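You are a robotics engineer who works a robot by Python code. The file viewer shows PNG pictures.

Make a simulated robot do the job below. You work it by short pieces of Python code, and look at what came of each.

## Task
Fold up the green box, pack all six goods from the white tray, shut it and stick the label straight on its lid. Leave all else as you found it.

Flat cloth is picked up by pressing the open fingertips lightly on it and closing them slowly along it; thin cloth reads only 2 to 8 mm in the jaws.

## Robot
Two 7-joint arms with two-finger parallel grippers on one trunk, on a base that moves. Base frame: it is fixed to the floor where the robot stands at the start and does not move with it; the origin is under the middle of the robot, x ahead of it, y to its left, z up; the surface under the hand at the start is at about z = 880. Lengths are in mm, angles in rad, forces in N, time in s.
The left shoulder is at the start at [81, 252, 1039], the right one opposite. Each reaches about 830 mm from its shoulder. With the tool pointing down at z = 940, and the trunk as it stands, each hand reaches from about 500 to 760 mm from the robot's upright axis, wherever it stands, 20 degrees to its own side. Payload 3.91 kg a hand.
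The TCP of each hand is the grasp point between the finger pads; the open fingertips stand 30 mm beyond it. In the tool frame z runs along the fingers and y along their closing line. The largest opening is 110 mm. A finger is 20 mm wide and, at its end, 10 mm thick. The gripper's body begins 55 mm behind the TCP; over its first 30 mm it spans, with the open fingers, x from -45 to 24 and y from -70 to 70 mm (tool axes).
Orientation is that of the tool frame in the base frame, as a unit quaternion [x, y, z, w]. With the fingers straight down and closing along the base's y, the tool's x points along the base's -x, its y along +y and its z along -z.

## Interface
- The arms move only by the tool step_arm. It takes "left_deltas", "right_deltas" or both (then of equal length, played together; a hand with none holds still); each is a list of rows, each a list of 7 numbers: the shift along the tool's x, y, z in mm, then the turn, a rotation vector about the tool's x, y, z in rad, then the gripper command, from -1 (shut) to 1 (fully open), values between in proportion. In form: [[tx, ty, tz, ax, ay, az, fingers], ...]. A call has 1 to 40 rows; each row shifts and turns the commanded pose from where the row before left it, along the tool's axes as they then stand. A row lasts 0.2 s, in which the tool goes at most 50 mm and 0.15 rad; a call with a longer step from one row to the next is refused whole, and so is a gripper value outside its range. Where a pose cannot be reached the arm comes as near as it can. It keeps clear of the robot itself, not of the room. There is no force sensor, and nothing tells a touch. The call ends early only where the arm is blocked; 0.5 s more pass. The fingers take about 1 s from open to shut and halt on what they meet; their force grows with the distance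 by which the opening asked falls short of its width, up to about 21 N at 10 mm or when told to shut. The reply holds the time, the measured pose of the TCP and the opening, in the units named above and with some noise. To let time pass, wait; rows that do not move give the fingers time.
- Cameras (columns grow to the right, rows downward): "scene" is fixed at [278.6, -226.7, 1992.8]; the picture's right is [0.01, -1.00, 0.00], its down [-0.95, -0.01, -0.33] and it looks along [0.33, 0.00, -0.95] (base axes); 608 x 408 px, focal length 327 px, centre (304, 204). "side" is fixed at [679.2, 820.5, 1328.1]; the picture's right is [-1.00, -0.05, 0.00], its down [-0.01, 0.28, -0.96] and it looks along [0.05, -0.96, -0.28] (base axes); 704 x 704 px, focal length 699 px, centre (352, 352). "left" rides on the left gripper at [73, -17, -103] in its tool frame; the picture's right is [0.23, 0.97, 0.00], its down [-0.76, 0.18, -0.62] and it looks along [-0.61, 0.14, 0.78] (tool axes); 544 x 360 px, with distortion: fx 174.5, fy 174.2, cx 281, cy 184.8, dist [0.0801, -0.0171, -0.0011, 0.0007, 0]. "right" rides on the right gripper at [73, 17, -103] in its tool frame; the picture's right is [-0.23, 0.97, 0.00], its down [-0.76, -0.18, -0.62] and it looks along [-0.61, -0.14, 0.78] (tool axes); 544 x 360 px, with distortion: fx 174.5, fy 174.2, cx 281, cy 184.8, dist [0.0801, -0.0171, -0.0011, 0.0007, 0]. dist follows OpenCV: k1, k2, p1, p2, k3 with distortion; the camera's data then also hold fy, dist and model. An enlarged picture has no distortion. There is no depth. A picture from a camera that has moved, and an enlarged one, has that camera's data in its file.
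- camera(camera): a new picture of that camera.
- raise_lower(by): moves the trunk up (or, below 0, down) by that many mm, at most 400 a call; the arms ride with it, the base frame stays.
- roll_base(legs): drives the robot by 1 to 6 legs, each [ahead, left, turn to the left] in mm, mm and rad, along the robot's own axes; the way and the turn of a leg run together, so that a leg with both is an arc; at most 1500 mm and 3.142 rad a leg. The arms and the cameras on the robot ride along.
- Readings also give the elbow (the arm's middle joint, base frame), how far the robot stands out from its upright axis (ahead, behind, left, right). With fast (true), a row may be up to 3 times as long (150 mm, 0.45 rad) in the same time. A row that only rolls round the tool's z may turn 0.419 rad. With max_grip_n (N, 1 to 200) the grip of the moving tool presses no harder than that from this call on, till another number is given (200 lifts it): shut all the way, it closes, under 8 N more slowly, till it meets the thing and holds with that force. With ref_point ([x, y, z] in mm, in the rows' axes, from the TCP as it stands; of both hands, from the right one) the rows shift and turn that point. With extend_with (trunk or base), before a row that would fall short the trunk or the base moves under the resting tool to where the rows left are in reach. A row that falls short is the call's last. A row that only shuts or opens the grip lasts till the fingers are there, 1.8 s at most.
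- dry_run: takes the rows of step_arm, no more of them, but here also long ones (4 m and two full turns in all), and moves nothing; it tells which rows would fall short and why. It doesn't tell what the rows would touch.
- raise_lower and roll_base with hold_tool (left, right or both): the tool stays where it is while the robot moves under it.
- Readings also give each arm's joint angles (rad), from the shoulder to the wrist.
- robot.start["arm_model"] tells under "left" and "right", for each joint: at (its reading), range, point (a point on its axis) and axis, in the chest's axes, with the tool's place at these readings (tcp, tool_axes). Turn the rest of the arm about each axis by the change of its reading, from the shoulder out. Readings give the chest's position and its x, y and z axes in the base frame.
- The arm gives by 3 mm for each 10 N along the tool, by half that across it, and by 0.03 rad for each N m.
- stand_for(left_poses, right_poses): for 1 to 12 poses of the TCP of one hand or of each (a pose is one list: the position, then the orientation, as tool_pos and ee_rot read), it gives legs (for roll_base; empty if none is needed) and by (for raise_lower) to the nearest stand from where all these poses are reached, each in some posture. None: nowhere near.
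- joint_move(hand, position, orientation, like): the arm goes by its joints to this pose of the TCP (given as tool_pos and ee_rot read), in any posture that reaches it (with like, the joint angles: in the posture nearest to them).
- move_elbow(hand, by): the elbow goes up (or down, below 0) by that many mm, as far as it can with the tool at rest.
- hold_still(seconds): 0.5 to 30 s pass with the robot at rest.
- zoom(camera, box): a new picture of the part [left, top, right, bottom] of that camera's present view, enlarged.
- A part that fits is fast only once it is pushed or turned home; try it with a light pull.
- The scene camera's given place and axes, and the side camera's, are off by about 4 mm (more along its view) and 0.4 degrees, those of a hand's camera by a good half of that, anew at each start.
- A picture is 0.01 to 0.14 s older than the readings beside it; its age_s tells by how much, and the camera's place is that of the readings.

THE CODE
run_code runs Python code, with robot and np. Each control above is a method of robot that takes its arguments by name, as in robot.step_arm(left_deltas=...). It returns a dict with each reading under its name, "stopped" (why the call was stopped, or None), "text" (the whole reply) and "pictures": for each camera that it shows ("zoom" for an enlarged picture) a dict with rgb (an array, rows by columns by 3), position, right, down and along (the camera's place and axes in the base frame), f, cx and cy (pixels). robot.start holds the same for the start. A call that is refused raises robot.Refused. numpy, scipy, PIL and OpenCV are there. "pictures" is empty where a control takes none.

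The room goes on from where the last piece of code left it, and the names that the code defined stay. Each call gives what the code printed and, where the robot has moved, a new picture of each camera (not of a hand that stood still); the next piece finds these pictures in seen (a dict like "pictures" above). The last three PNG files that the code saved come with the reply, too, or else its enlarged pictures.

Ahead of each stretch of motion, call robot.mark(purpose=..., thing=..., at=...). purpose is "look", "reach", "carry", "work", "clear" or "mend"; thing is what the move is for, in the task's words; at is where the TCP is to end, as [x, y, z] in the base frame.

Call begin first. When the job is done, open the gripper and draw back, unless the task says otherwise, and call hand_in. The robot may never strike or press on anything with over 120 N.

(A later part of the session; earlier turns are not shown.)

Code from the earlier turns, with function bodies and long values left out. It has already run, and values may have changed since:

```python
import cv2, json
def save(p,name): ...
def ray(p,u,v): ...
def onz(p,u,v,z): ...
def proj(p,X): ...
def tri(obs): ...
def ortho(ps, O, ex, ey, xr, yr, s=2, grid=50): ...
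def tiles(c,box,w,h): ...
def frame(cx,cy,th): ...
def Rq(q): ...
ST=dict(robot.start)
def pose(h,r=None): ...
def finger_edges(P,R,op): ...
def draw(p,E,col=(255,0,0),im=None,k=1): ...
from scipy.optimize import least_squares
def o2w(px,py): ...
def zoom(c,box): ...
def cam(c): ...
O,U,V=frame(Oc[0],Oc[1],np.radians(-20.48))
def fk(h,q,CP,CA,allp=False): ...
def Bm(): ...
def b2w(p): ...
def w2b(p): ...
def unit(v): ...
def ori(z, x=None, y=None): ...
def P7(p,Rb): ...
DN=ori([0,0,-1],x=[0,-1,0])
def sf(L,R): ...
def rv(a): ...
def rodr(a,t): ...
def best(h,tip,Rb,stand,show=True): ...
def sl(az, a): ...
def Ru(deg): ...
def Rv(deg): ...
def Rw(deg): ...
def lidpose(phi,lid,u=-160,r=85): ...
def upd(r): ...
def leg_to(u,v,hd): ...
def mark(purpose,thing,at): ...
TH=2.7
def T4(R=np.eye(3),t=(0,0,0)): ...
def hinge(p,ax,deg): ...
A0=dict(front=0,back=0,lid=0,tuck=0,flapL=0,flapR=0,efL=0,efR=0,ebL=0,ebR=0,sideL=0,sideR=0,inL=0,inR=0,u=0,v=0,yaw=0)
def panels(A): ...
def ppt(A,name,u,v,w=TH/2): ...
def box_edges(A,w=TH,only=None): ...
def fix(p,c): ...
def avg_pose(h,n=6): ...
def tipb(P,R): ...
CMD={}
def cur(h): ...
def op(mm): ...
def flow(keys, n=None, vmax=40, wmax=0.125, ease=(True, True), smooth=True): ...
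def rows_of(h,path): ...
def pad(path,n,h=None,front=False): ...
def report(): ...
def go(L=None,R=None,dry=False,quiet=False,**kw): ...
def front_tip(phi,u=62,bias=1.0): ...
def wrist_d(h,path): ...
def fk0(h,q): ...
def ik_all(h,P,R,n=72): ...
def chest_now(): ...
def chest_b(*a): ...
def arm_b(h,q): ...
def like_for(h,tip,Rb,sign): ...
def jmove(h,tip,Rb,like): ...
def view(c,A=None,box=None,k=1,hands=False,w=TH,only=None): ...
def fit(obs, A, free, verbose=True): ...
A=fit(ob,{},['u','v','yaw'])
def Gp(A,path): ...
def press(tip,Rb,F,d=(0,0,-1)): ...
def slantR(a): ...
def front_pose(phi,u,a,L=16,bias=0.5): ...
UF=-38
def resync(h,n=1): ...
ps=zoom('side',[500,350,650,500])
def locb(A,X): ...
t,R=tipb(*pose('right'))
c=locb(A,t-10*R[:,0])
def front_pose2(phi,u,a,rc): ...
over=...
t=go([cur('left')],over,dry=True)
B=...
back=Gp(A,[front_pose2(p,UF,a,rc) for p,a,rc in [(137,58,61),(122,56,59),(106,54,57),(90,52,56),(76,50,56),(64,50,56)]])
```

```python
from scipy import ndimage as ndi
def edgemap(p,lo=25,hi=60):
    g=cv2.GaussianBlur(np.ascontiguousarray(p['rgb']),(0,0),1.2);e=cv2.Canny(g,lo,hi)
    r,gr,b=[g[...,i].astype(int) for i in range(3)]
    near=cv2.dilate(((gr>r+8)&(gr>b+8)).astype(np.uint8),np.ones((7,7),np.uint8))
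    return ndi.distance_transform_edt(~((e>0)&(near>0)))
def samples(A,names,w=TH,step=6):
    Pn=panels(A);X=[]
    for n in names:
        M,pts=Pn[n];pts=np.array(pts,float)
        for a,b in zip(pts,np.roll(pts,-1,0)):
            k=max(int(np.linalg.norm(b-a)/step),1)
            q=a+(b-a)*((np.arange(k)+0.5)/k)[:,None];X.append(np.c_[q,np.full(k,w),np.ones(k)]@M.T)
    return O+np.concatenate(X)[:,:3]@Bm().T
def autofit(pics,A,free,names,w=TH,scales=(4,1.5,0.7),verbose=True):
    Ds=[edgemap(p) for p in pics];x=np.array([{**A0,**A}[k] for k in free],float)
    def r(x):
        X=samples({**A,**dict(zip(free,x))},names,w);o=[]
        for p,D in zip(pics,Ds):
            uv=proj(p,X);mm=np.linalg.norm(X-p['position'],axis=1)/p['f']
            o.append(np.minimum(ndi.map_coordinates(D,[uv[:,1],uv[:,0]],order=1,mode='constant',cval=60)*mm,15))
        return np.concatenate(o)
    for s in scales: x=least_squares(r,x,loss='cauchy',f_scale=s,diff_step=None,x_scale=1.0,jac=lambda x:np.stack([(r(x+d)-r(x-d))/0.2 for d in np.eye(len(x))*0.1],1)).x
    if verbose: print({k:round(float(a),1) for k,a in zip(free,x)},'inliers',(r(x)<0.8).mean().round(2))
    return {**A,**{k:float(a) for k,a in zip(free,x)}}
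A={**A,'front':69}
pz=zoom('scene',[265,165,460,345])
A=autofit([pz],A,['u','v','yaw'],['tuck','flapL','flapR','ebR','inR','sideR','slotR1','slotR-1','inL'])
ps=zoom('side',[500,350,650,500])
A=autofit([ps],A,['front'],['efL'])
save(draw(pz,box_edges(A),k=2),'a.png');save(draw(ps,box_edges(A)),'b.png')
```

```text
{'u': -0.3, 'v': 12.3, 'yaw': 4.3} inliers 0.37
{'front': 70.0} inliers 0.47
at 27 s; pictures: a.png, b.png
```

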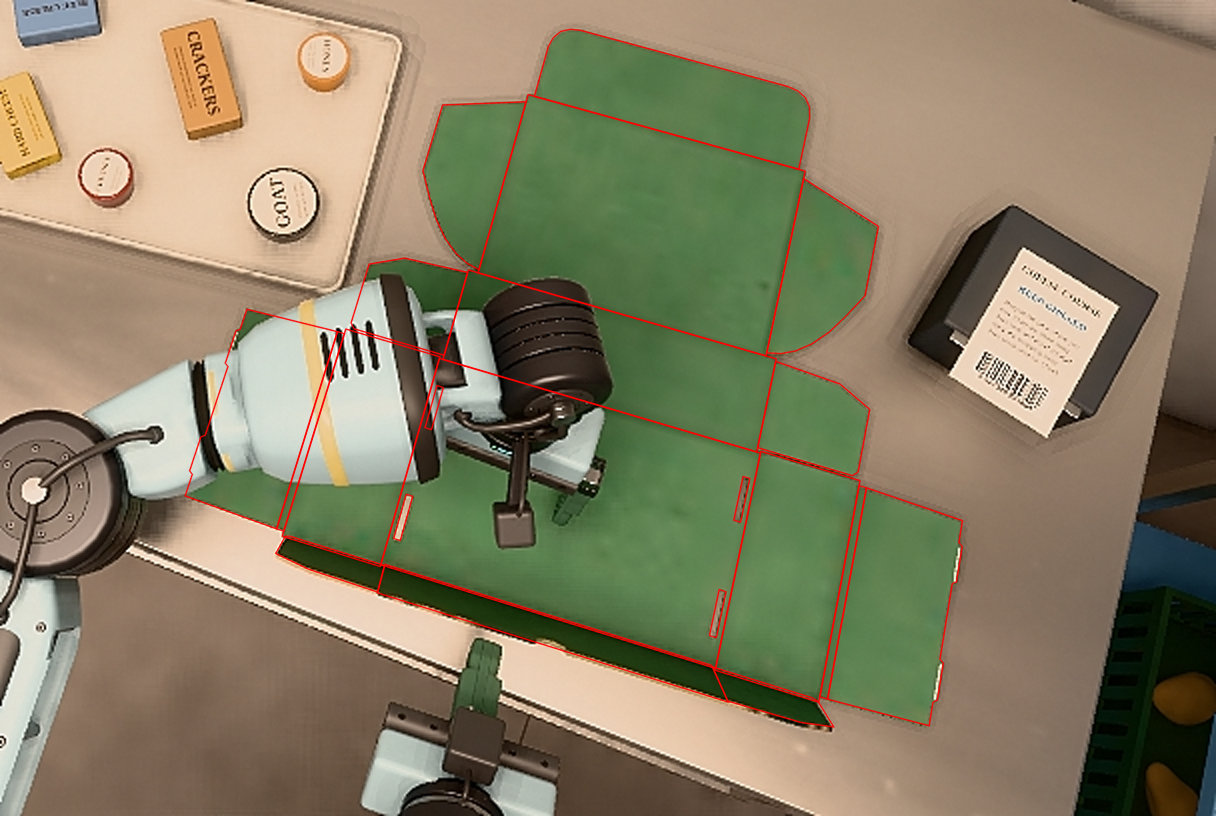

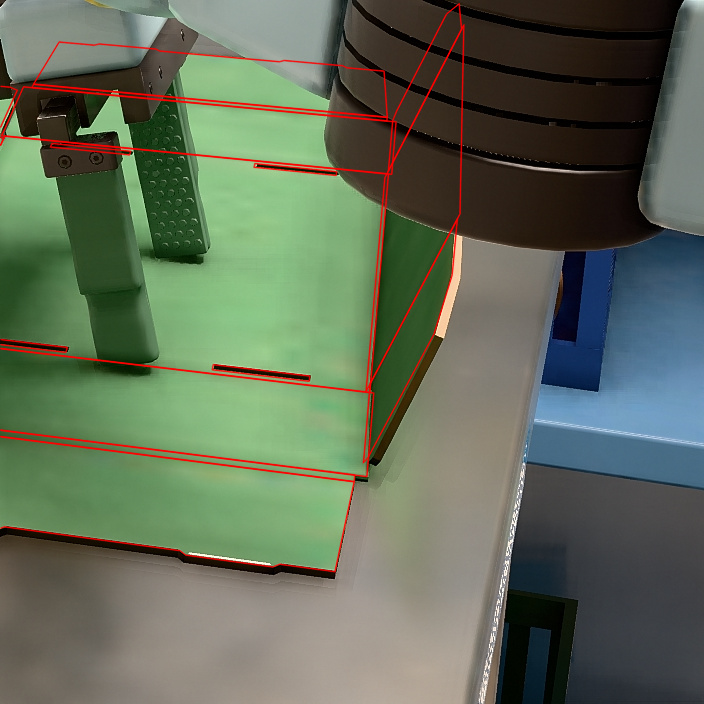

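```python
def inpanel(A,name,p,z,x=None,y=None,g=-1):
    M=panels(A)[name][0];return (M@np.r_[p,1])[:3],M[:3,:3]@ori(z,x=x,y=y),g
def ear_front(A,sg,eps,s=52,h=30,extra=0):
    e=np.radians(eps);a=np.array([np.cos(e),np.sin(e)]);o=np.array([np.sin(e),-np.cos(e)])
    c=np.array([120.5,0])+s*a+(0.5+13*abs(np.sin(e))+11*abs(np.cos(e))+extra)*o
    return inpanel(A,'front',[sg*c[0],-79-h,1.35+c[1]],[0,1,0],x=[0,0,-1])
k1=inpanel(A,'front',[40,-79-42,-21],[0,1,0.25],x=[0,0,-1]);k2=inpanel(A,'front',[150,-79-32,-20],[0,1,0],x=[0,0,-1])
Rp=flow([cur('right'),k1,k2,ear_front(A,1,0,extra=2)],vmax=38,ease=(True,False))+[ear_front(A,1,e) for e in [12,28,45,62,79,96,112,126,138,146]]
for t,R,g in Rp: print(t.round(0),end=' ')
t=go([cur('left')],Rp,dry=True)
if 'every row' in t:
    mark('work','green box',Rp[-1][0]-30*Rp[-1][1][:,2])
    go([cur('left')],Rp)
    save(view('scene',{**A,'efR':146},[320,250,440,340],k=2),'a.png')
    save(view('left',{**A,'efR':146},k=2.5),'b.png')
    save(view('right',{**A,'efR':146},k=2.5),'c.png')
```

```text
[ -19. -104.   45.] [   6. -102.   40.] [ 40. -99.  34.] [ 74. -97.  30.] [109. -93.  26.] [145. -89.  24.] [179. -76.  25.] [180. -66.  29.] [179. -54.  33.] [174. -41.  38.] [163. -29.  42.] [148. -21.  46.] [132. -17.  48.] [119. -17.  48.] [106. -20.  47.] [ 96. -25.  46.] [ 90. -30.  44.] left 17 rows, max 0.0 0.0
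right 17 rows, max 37.0 0.119
every row is in reach
["left joints allow a turn about the tool's z of: [0.873, -5.236]", "right joints allow a turn about the tool's z of: [2.269, -3.84]"]
left tip [-66.5   5.9   5. ] err [-0.5  1.1  7.5] rot err [ 0.001 -0.002  0.003] open 110.0 q [ 2.23  0.45 -1.55  1.21 -1.3   1.78 -2.08] elbow [-314. -122.  190.]
right tip [ 90.1 -29.8  44.7] err [ 0.2 -0.   0.5] rot err [ 0.002 -0.002 -0.004] open 0.0 q [ 2.36  0.26 -1.59  1.56  1.48 -1.41  0.98] elbow [ 343. -286.  234.]
at 31 s; pictures: scene, right, side, a.png, b.png, c.png
```

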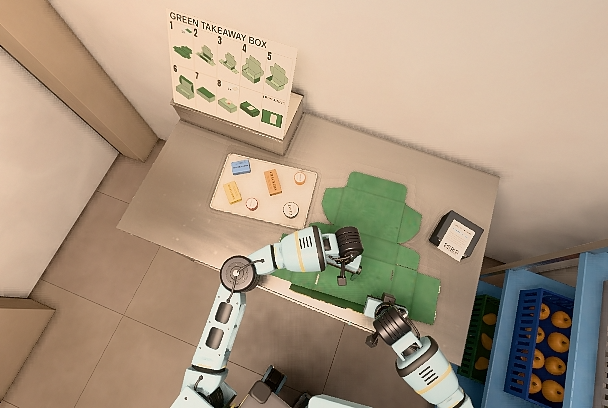

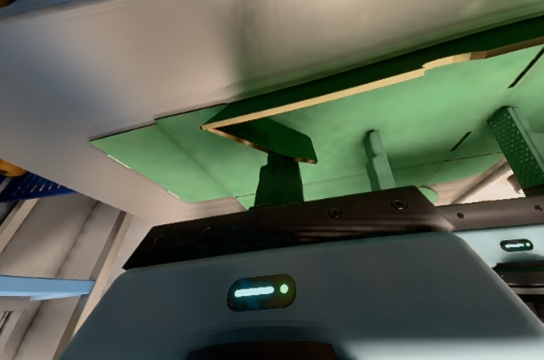

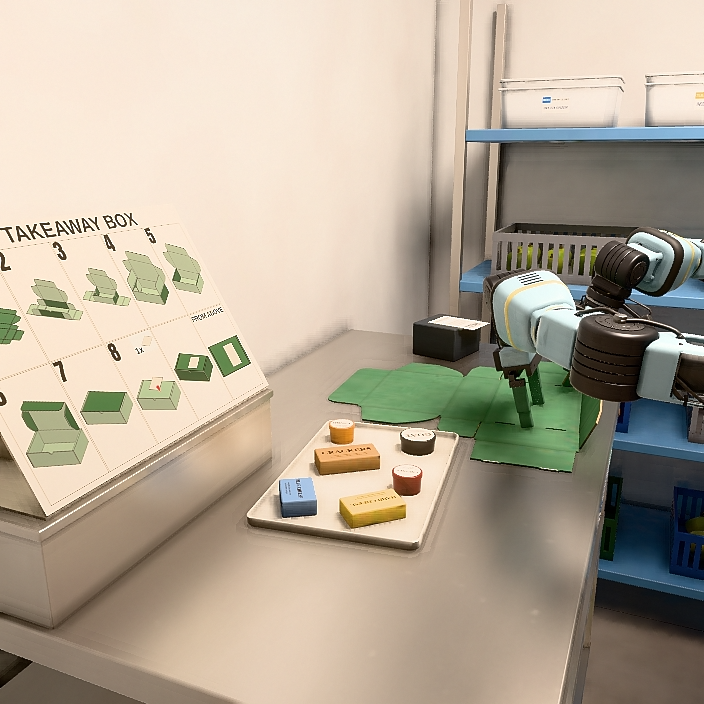

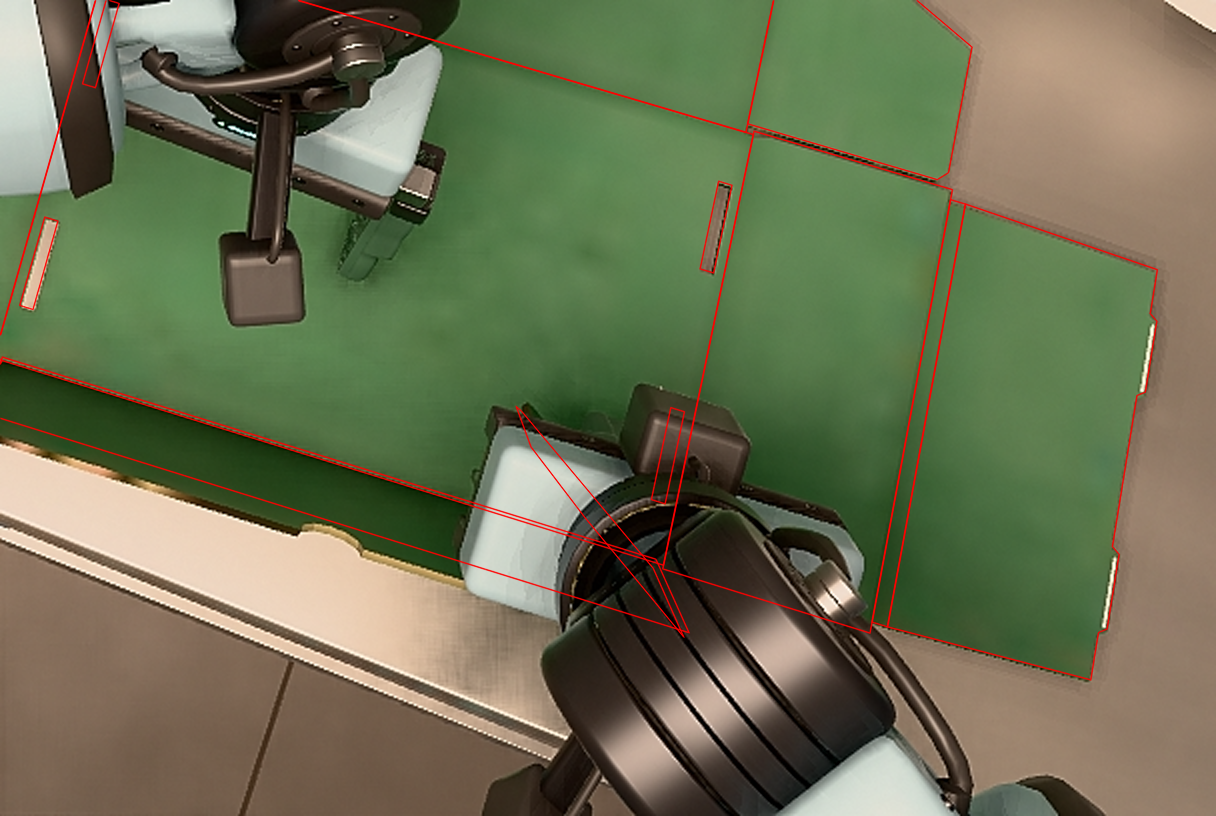

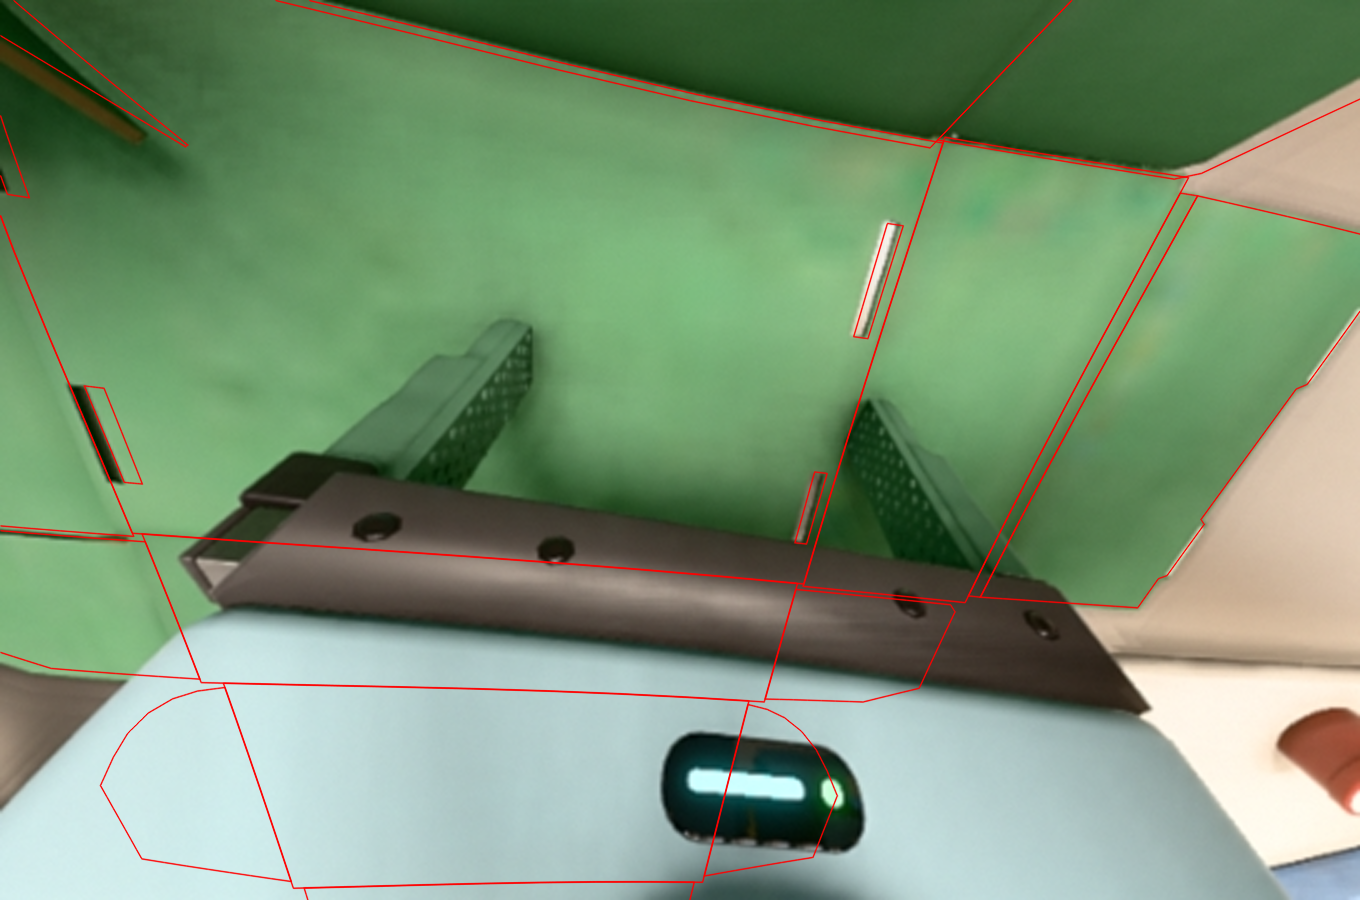

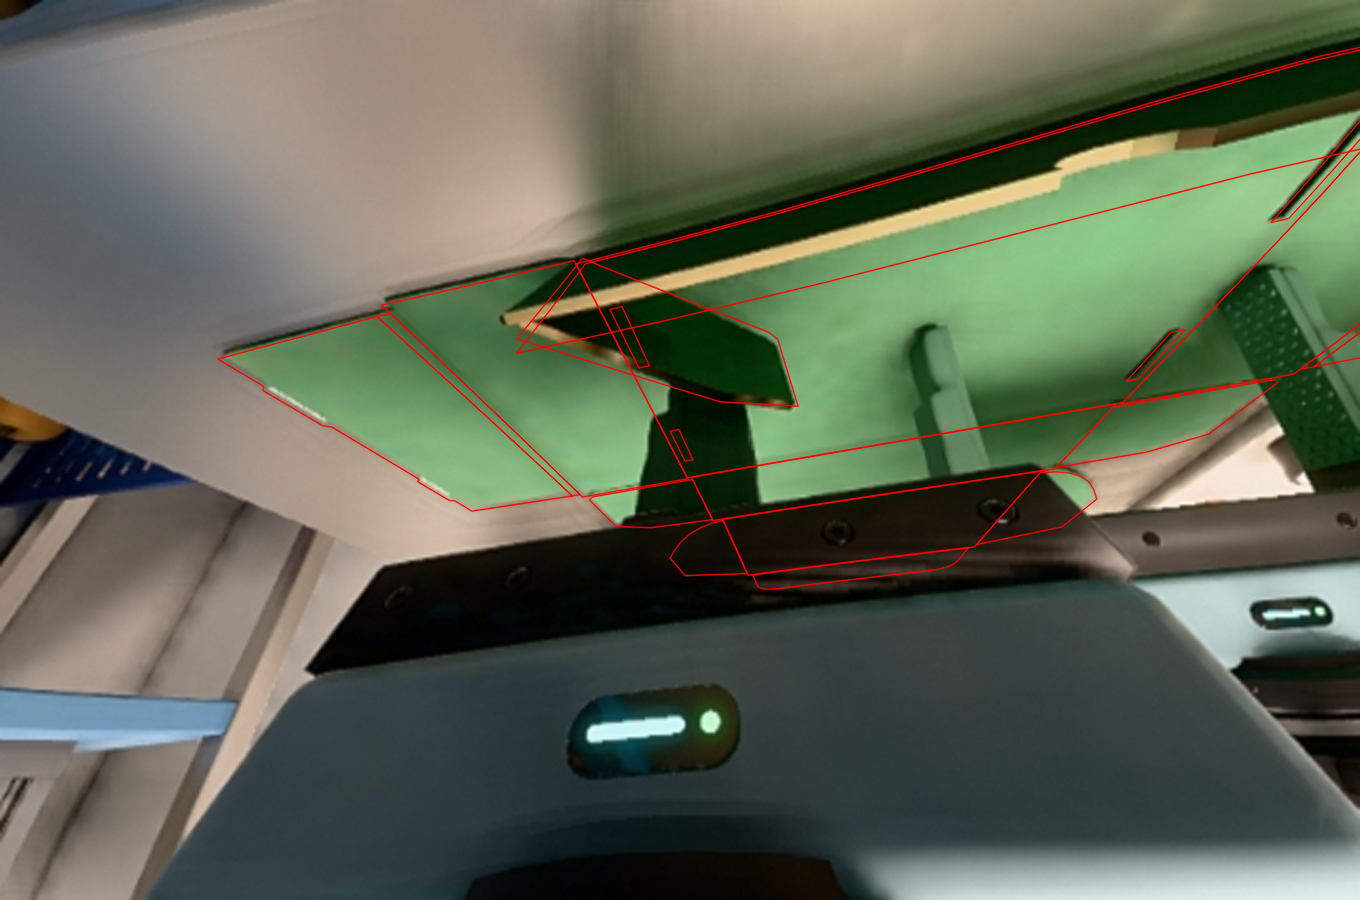

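```python
pr=cam('right');ps=zoom('side',[500,350,650,500])
B=autofit([ps],{**A,'front':62},['front'],['efL'])
B=fit([(pr,503/2.5,322/2.5,'front',120.5,-152,1.35),(pr,795/2.5,405/2.5,'efR',195,-134.5,1.35),(pr,776/2.5,337/2.5,'efR',195,-86,TH)],{**B,'efR':138},['front','efR'])
B=fit([(pr,795/2.5,405/2.5,'efR',195,-134.5,1.35),(pr,776/2.5,337/2.5,'efR',195,-86,TH)],B,['efR'])
mark('work','green box',cur('right')[0]-30*cur('right')[1][:,2])
upd(robot.hold_still(seconds=6));report()
ps=zoom('side',[500,350,650,500])
B2=autofit([ps],B,['front'],['efL'])
save(view('right',B,k=2.5),'c.png')
```

```text
{'front': 64.8} inliers 0.74
{'front': 66.2, 'efR': 146.0} res [0.8 0.7 1. ]
{'efR': 146.0} res [0.7 1. ]
left tip [-66.5   5.9   5. ] err [-0.5  1.1  7.5] rot err [ 0.001 -0.002  0.003] open 110.0 q [ 2.23  0.45 -1.55  1.21 -1.3   1.78 -2.08] elbow [-314. -122.  190.]
right tip [ 90.6 -29.6  44.6] err [0.7 0.2 0.4] rot err [ 0.002 -0.002 -0.004] open 0.0 q [ 2.36  0.26 -1.59  1.56  1.48 -1.41  0.98] elbow [ 343. -286.  234.]
{'front': 64.4} inliers 0.7
at 37 s; pictures: scene, side, c.png
```

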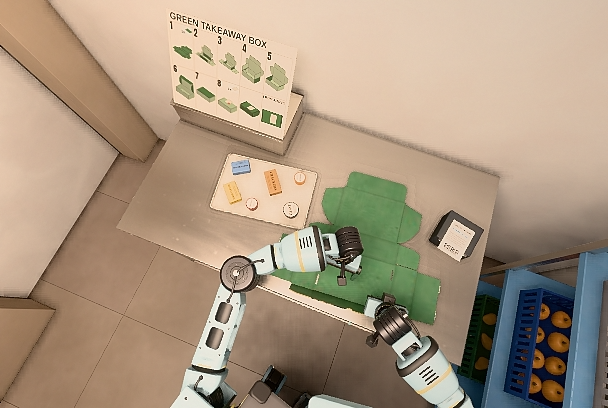

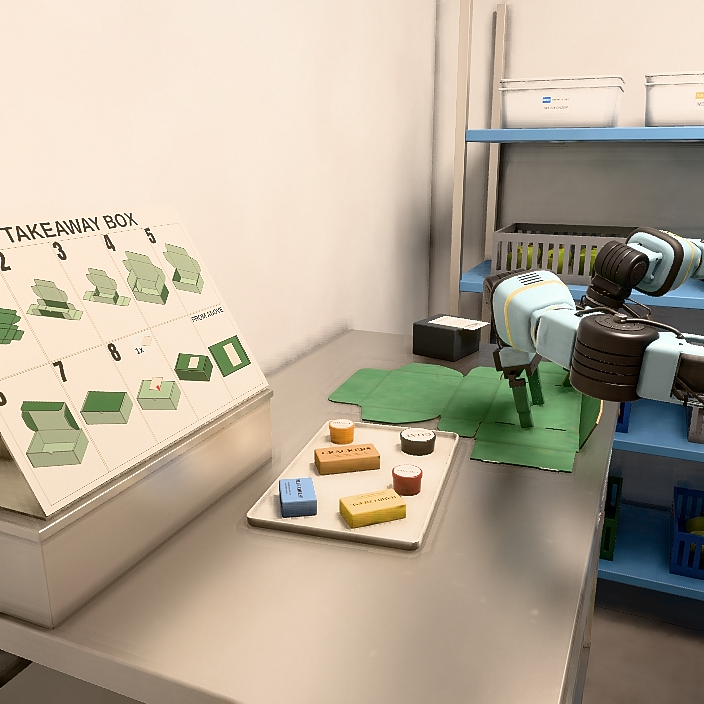

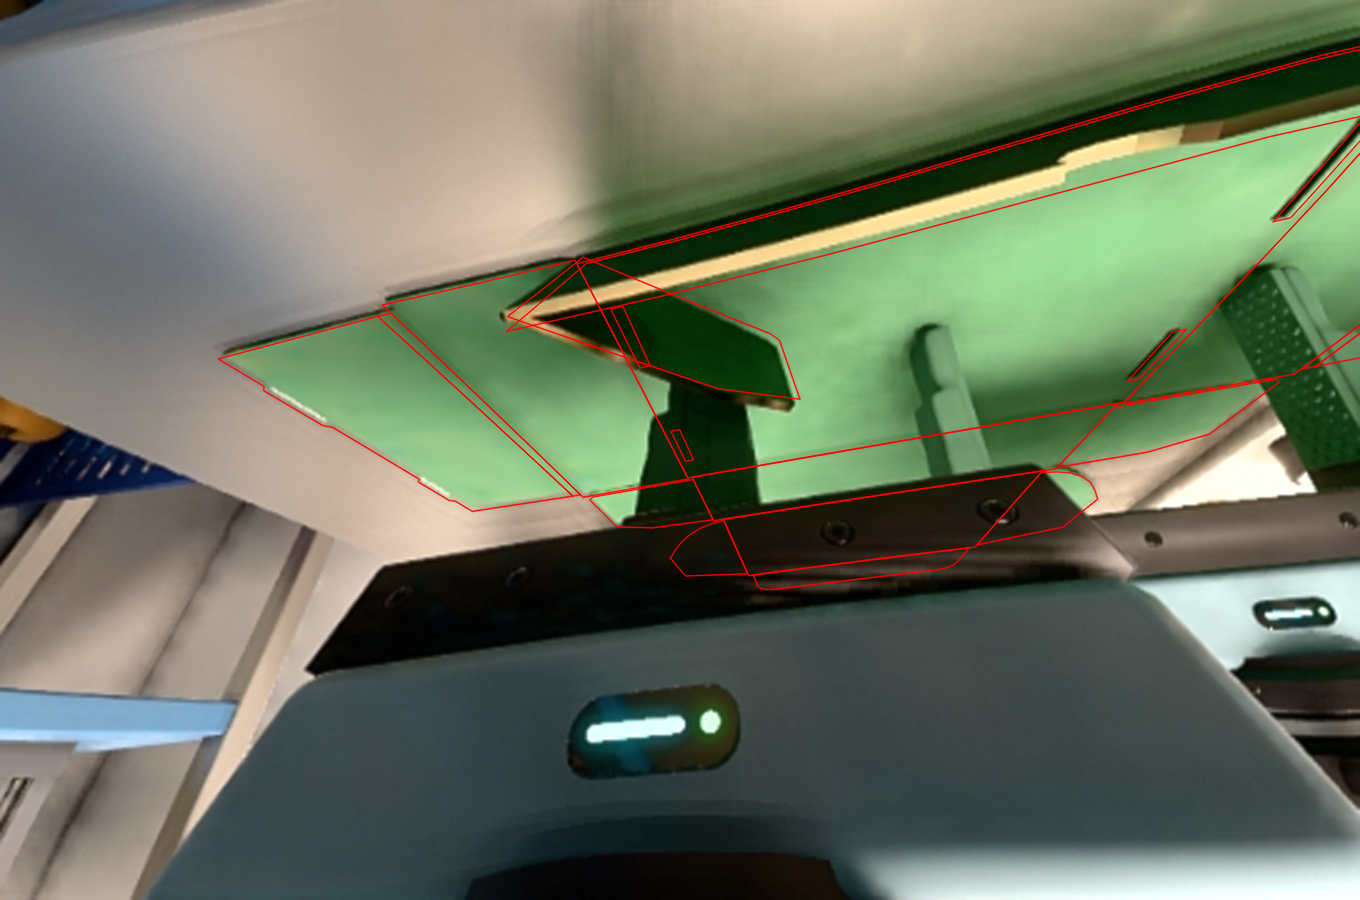

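```python
Rp=[ear_front(A,1,e) for e in [134,112,90,70]]+Gp(A,[(np.array([185,-5,42.]),slantR(14),-1),(np.array([205,10,40.]),slantR(10),-1)])
mark('clear','green box',Rp[-1][0]-30*Rp[-1][1][:,2])
go([cur('left')],Rp)
pz=zoom('scene',[320,250,440,340]);ps=zoom('side',[500,350,650,500])
A=autofit([ps],A,['front'],['efL'])
save(draw(pz,box_edges({**A,'efR':73}),k=2),'a.png')
save(view('right',{**A,'efR':73},k=2.5),'c.png')
```

```text
Traceback (most recent call last):
  File "code34", line 4, in <module>
    go([cur('left')],Rp)
    ~~^^^^^^^^^^^^^^^^^^
  File "code15", line 56, in go
    r=upd(robot.step_arm(**args,**kw))
          ~~~~~~~~~~~~~~^^^^^^^^^^^^^
Refused: row 5 steps farther than a row can; nothing moved
at 37 s; pictures: scene, side
```

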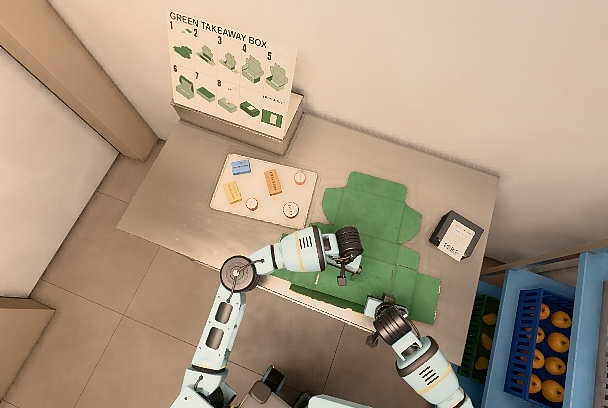

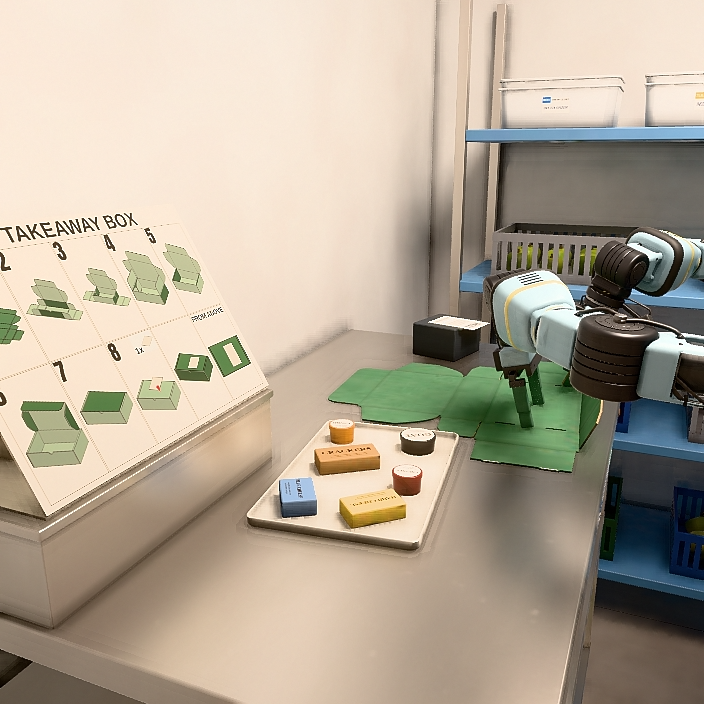

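```python
Rp=flow([cur('right')]+[ear_front(A,1,e) for e in [125,100,75]]+Gp(A,[(np.array([205,5,40.]),slantR(10),-1)]),vmax=30)
mark('clear','green box',Rp[-1][0]-30*Rp[-1][1][:,2])
go([cur('left')],Rp)
pz=zoom('scene',[320,250,440,340]);ps=zoom('side',[500,350,650,500])
A=autofit([ps],A,['front'],['efL'])
save(draw(pz,box_edges({**A,'efR':73}),k=2),'a.png')
save(view('right',{**A,'efR':73},k=2.5),'c.png')
```

```text
["left joints allow a turn about the tool's z of: [0.873, -5.236]", "right joints allow a turn about the tool's z of: [2.443, -3.316]"]
left tip [-66.5   5.9   5. ] err [-0.5  1.1  7.5] rot err [ 0.001 -0.002  0.003] open 110.0 q [ 2.23  0.45 -1.55  1.21 -1.3   1.78 -2.08] elbow [-315. -121.  196.]
right tip [204.9  31.8  41.6] err [ 1.2 -1.   1.6] rot err [0.001 0.003 0.   ] open 0.0 q [ 2.32  0.25 -1.59  1.04  1.62 -1.51  0.46] elbow [ 342. -283.  224.]
{'front': 63.0} inliers 0.79
at 39 s; pictures: scene, right, side, a.png, c.png
```

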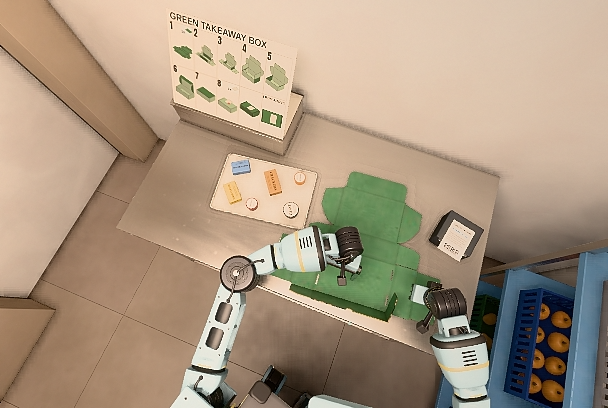

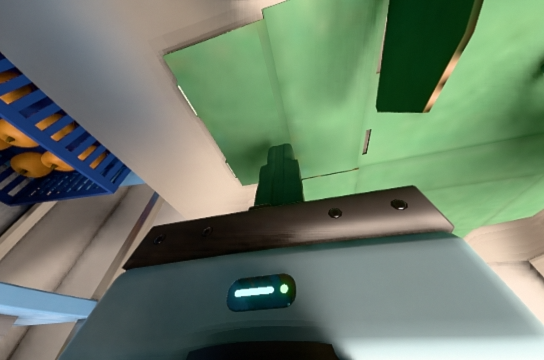

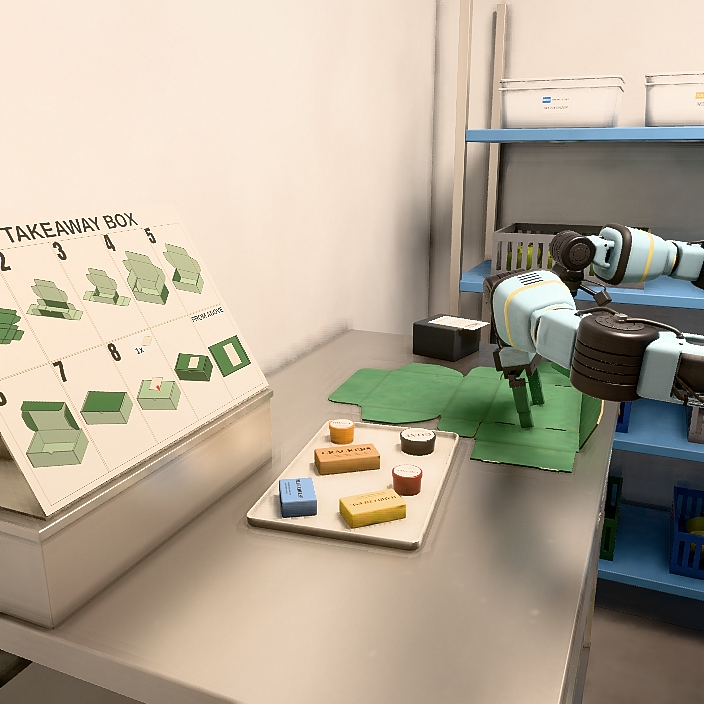

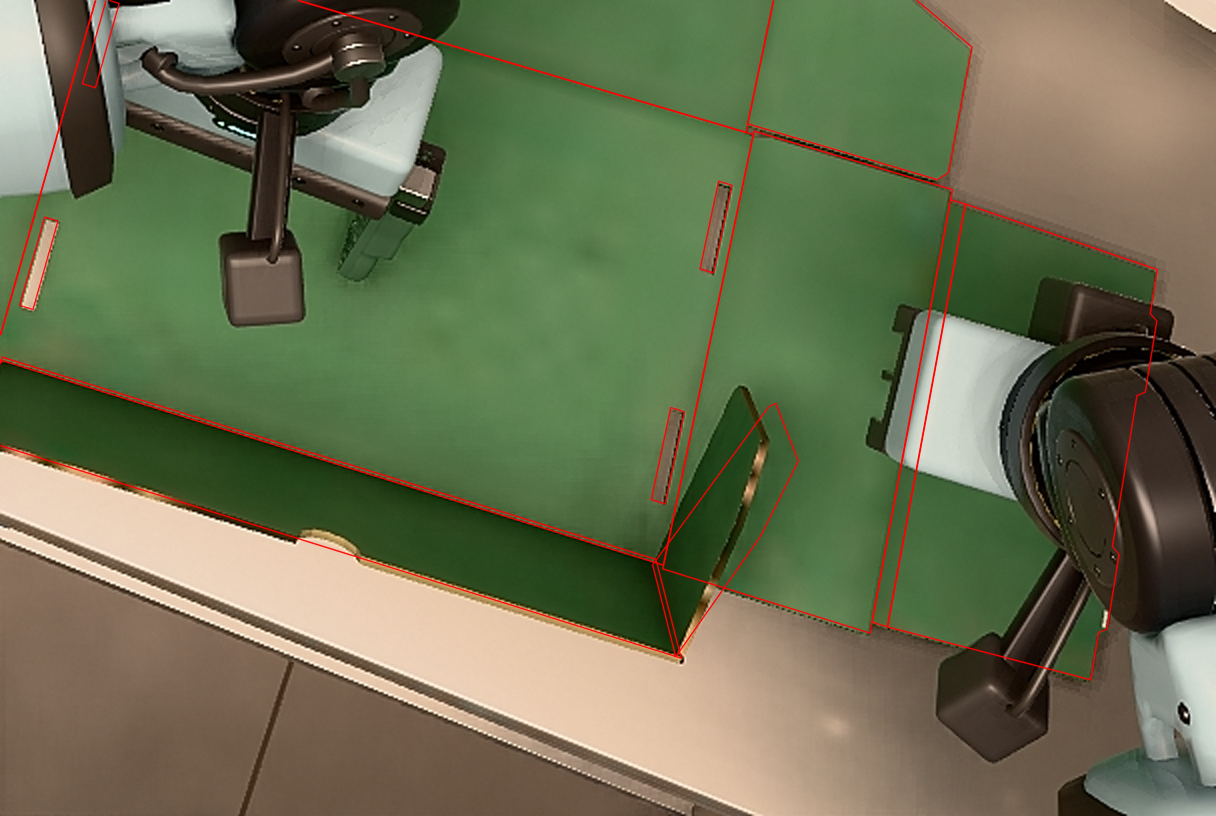

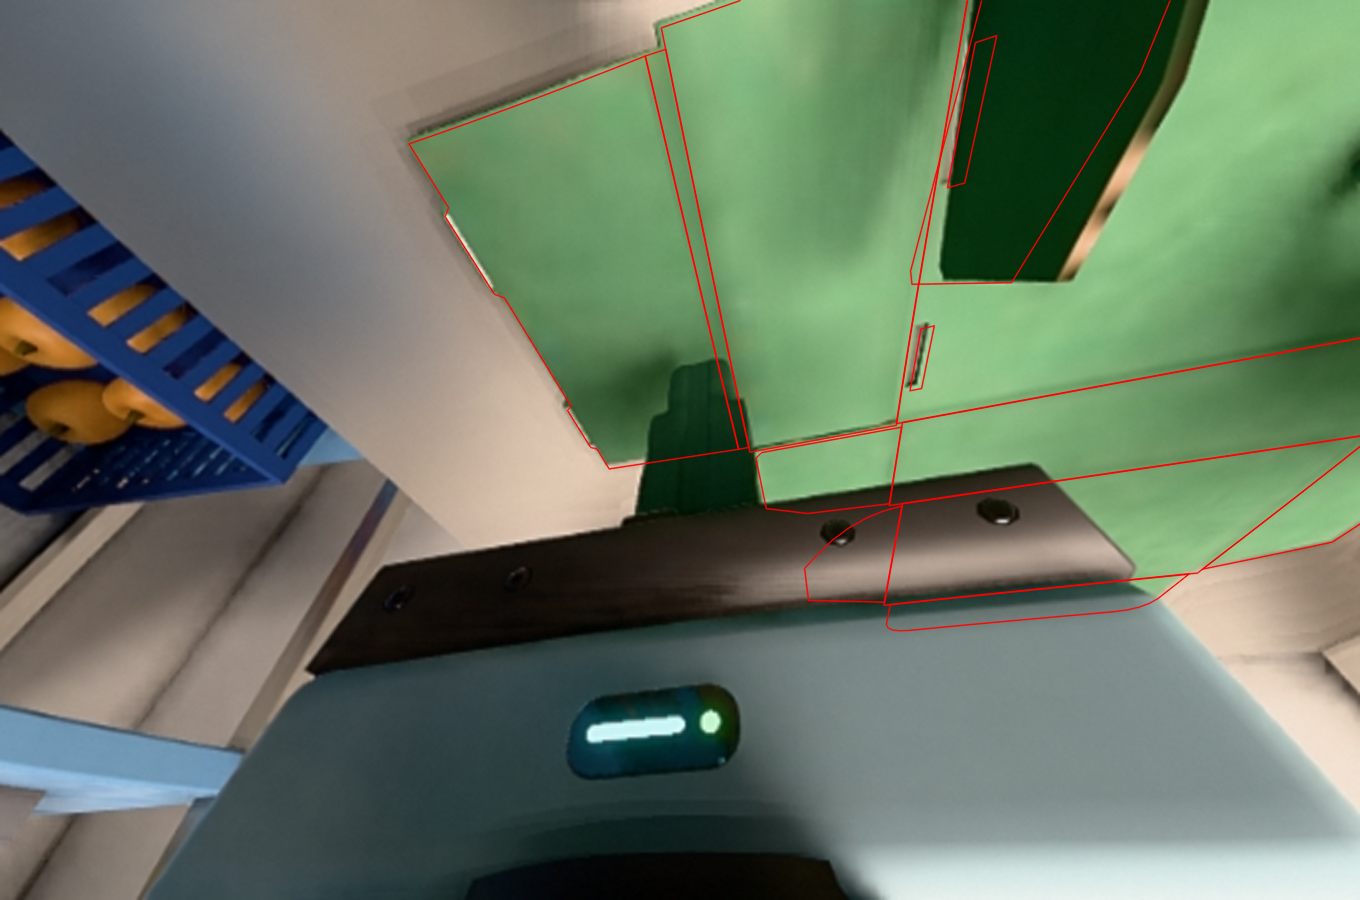

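```python
def meas_front():
    global A
    ps=zoom('side',[500,350,650,500]);pz=zoom('scene',[320,250,440,340]);pr=cam('right')
    A=autofit([ps],A,['front'],['efL']);A=autofit([pz,pr],A,['efR'],['efR'],w=1.35)
A['efR']=82
meas_front()
for i in range(2):
    upd(robot.hold_still(seconds=4));print(ST['clock']);meas_front()
save(view('right',A,k=2.5),'c.png')
```

```text
{'front': 63.0} inliers 0.79
{'efR': 81.8} inliers 0.34
42.8
{'front': 63.0} inliers 0.77
{'efR': 81.8} inliers 0.34
46.8
{'front': 63.0} inliers 0.79
{'efR': 81.8} inliers 0.35
at 47 s; pictures: scene, side, c.png
```

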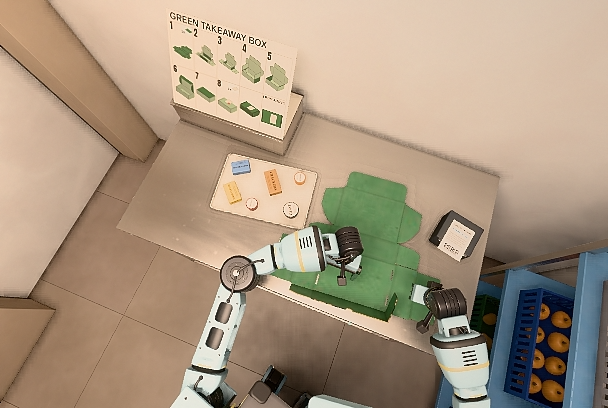

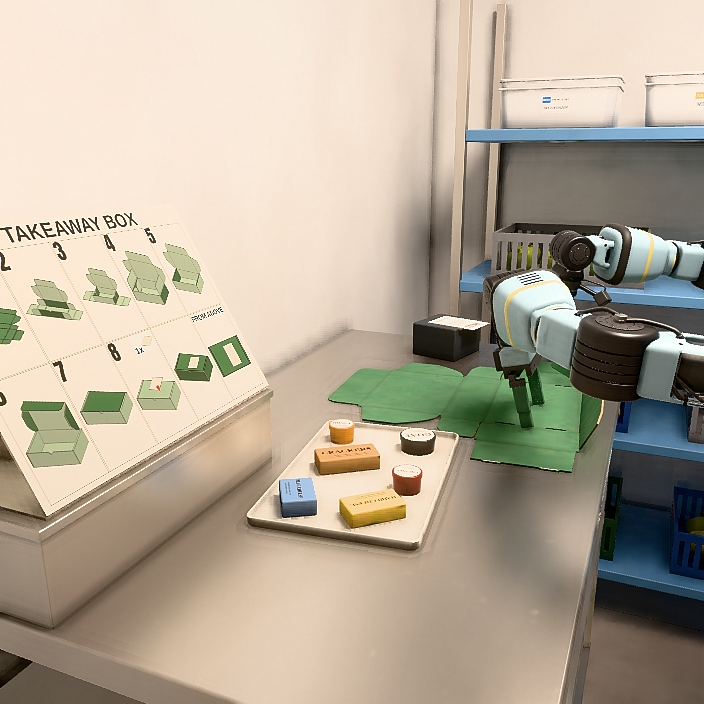

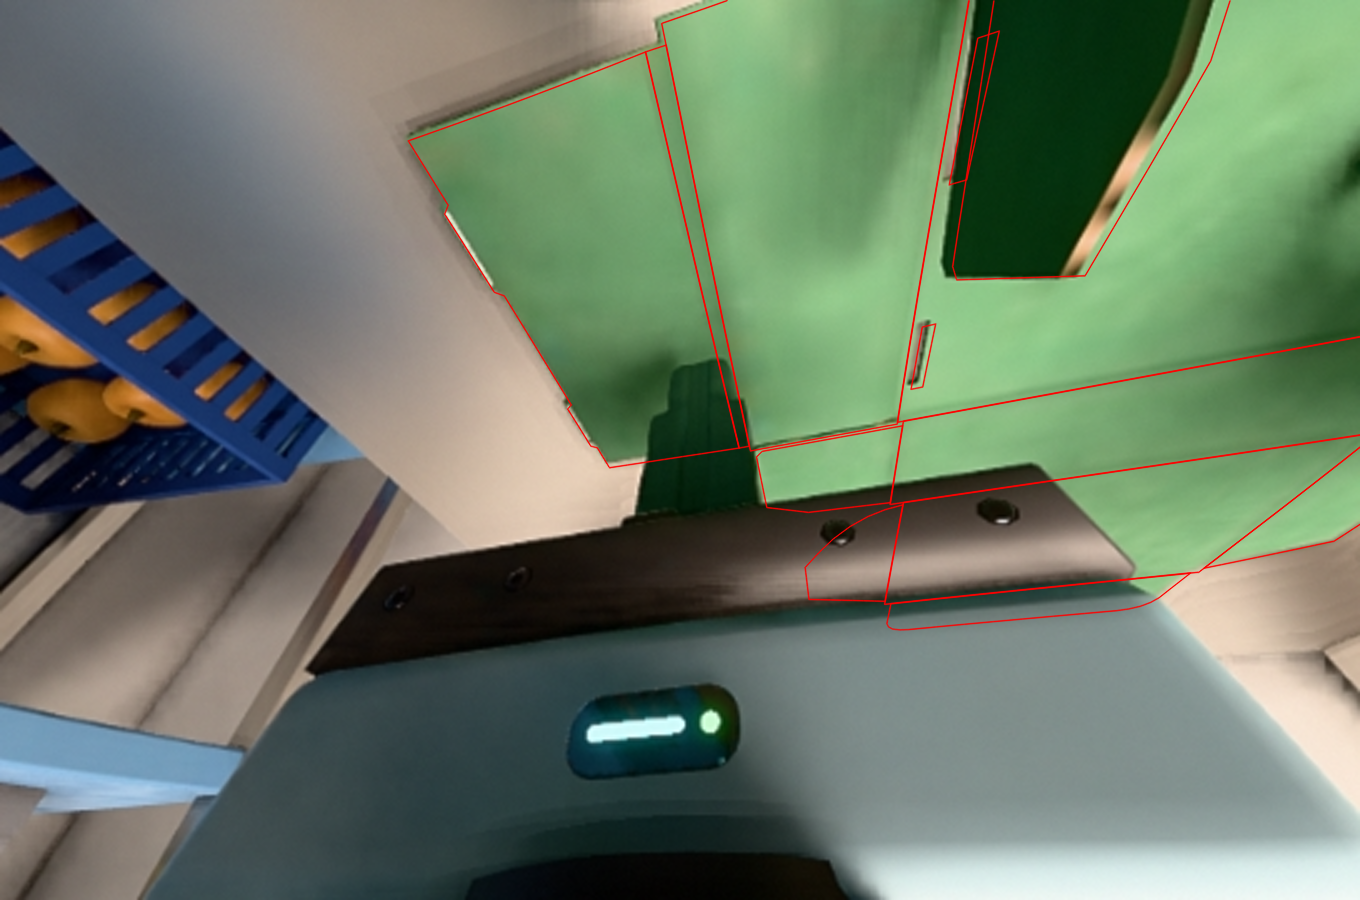

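```python
leg=leg_to(-45,-520,-5);print(leg)
mark('reach','green box',[145,105,32])
L_before=cur('left')
r=upd(robot.roll_base(legs=[leg],hold_tool='both'));report()
x,y,h=ST['robot x, y, heading'];print(w2b([x,y,880]),np.degrees(h)+20.48,ST['chest position'])
pz=zoom('scene',[265,165,460,345])
A=autofit([pz],A,['u','v','yaw'],['tuck','flapL','flapR','ebR','inR','sideR','slotR1','slotR-1','inL'])
```

```text
[75.06607528751627, -1.8836425385803646, 0.1782901065918448]
left tip [-66.3   6.    4.9] err [-0.3  1.1  7.4] rot err [0.001 0.    0.003] open 110.0 q [ 2.22  0.31 -1.53  1.37 -1.28  1.75 -1.96] elbow [-336.  -86.  192.]
right tip [205.9  32.9  41.5] err [2.2 0.2 1.5] rot err [ 0.005 -0.006 -0.003] open 0.0 q [ 2.37  0.71 -1.61  1.7   1.62 -1.54  0.83] elbow [ 431. -216.  225.]
[ -42.446 -518.169    0.   ] -4.90203032429547 [-24.7, -193.4, 1058.3]
{'u': -0.7, 'v': 12.2, 'yaw': 4.3} inliers 0.37
at 49 s; pictures: scene, side, 157_zoom.png
```

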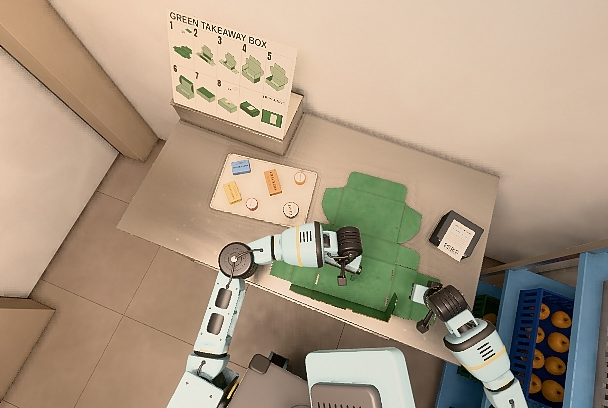

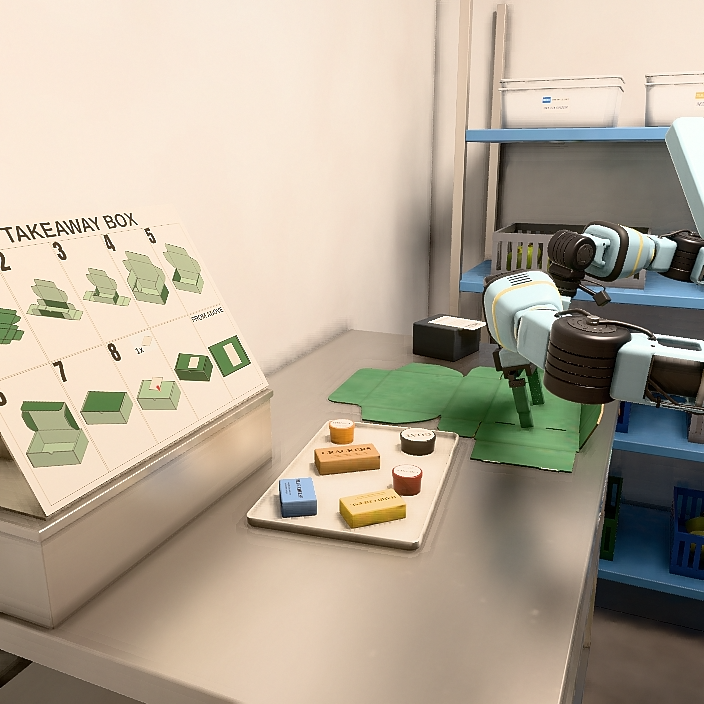

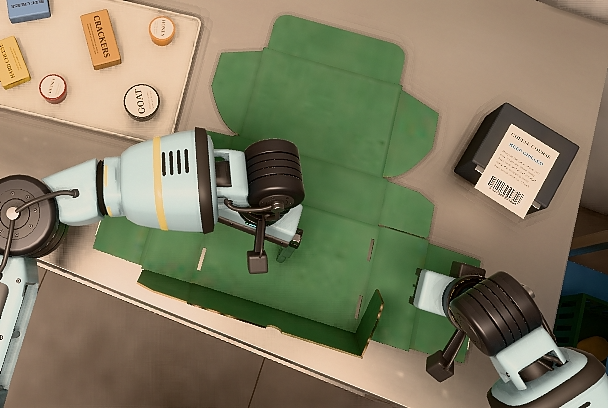

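```python
CMD['right']=(CMD['right'][0]+Bm()@[1.5,-0.3,1.2],CMD['right'][1])
def invG(A,pose_):
    Rr=Rw(-A['yaw']);t,R,g=pose_;return Rr@(t-[A['u'],A['v'],0]),Rr@R,g
An={**A,'u':5,'v':-8,'yaw':0}
h0=invG(A,(np.array([-66.3,5.6,2.4]),DN,1));h1=Gp(An,[h0])[0]
Lp=flow([cur('left'),(press([-66.3,5.6,2.4],DN,13),DN,1)],n=4,ease=(True,False))+flow([(press([-66.3,5.6,2.4],DN,13),DN,1),(press(h1[0],h1[1],13)+[0.3,-0.8,0],h1[1],1)],n=5)+[(press(h1[0],h1[1],25),h1[1],1)]
def sideR(sig,sg=1):  # tool leaning outward (top away from the box) by sig, camera toward the robot
    s=np.radians(sig);return ori([-sg*np.sin(s),0,-np.cos(s)],x=[0,-1,0])
def by_pad(padpt,R,opening,sg=1):
    # pose whose outer finger has its pad's tip edge at padpt
    out=R[:,1]*np.sign(R[:,1]@[sg,0,-0.2]);return np.asarray(padpt,float)-out*opening/2,R,op(opening)
k=Gp(An,[by_pad([200,110,12],sideR(2.5),110)])[0]
Rp=flow([cur('right'),(np.array([185,70,35.]),sideR(2)@np.eye(3),0.2),k],n=10)
t=go(Lp,Rp,dry=True)
if 'every row' in t:
    mark('work','green box',h1[0]+[0,0,30])
    go(Lp,Rp)
    pz=zoom('scene',[265,165,460,345])
    A=autofit([pz],An,['u','v','yaw'],['tuck','flapL','flapR','ebL','inR','sideR','slotR1','slotR-1','inL'])
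    save(draw(pz,box_edges(A),k=2),'a.png')
    save(view('right',A,k=2.5,hands=True),'b.png')
```

```text
left 10 rows, max 5.3 0.084
right 10 rows, max 14.4 0.043
every row is in reach
["left joints allow a turn about the tool's z of: [1.047, -4.887]", "right joints allow a turn about the tool's z of: [2.269, -3.665]"]
left tip [-60.6  -6.1   4. ] err [0.3 3.6 9.1] rot err [0.004 0.001 0.005] open 110.0 q [ 2.26  0.38 -1.54  1.68 -1.47  1.63 -1.83] elbow [-355.  -93.  202.]
right tip [151.  104.4  14.5] err [1.  2.4 0.1] rot err [ 0.003 -0.002  0.001] open 109.9 q [ 2.28  0.36 -1.59  1.13  1.7  -1.62  0.69] elbow [ 331. -152.  208.]
{'u': -1.2, 'v': 12.4, 'yaw': 4.2} inliers 0.36
at 52 s; pictures: scene, right, left, side, a.png, b.png
```

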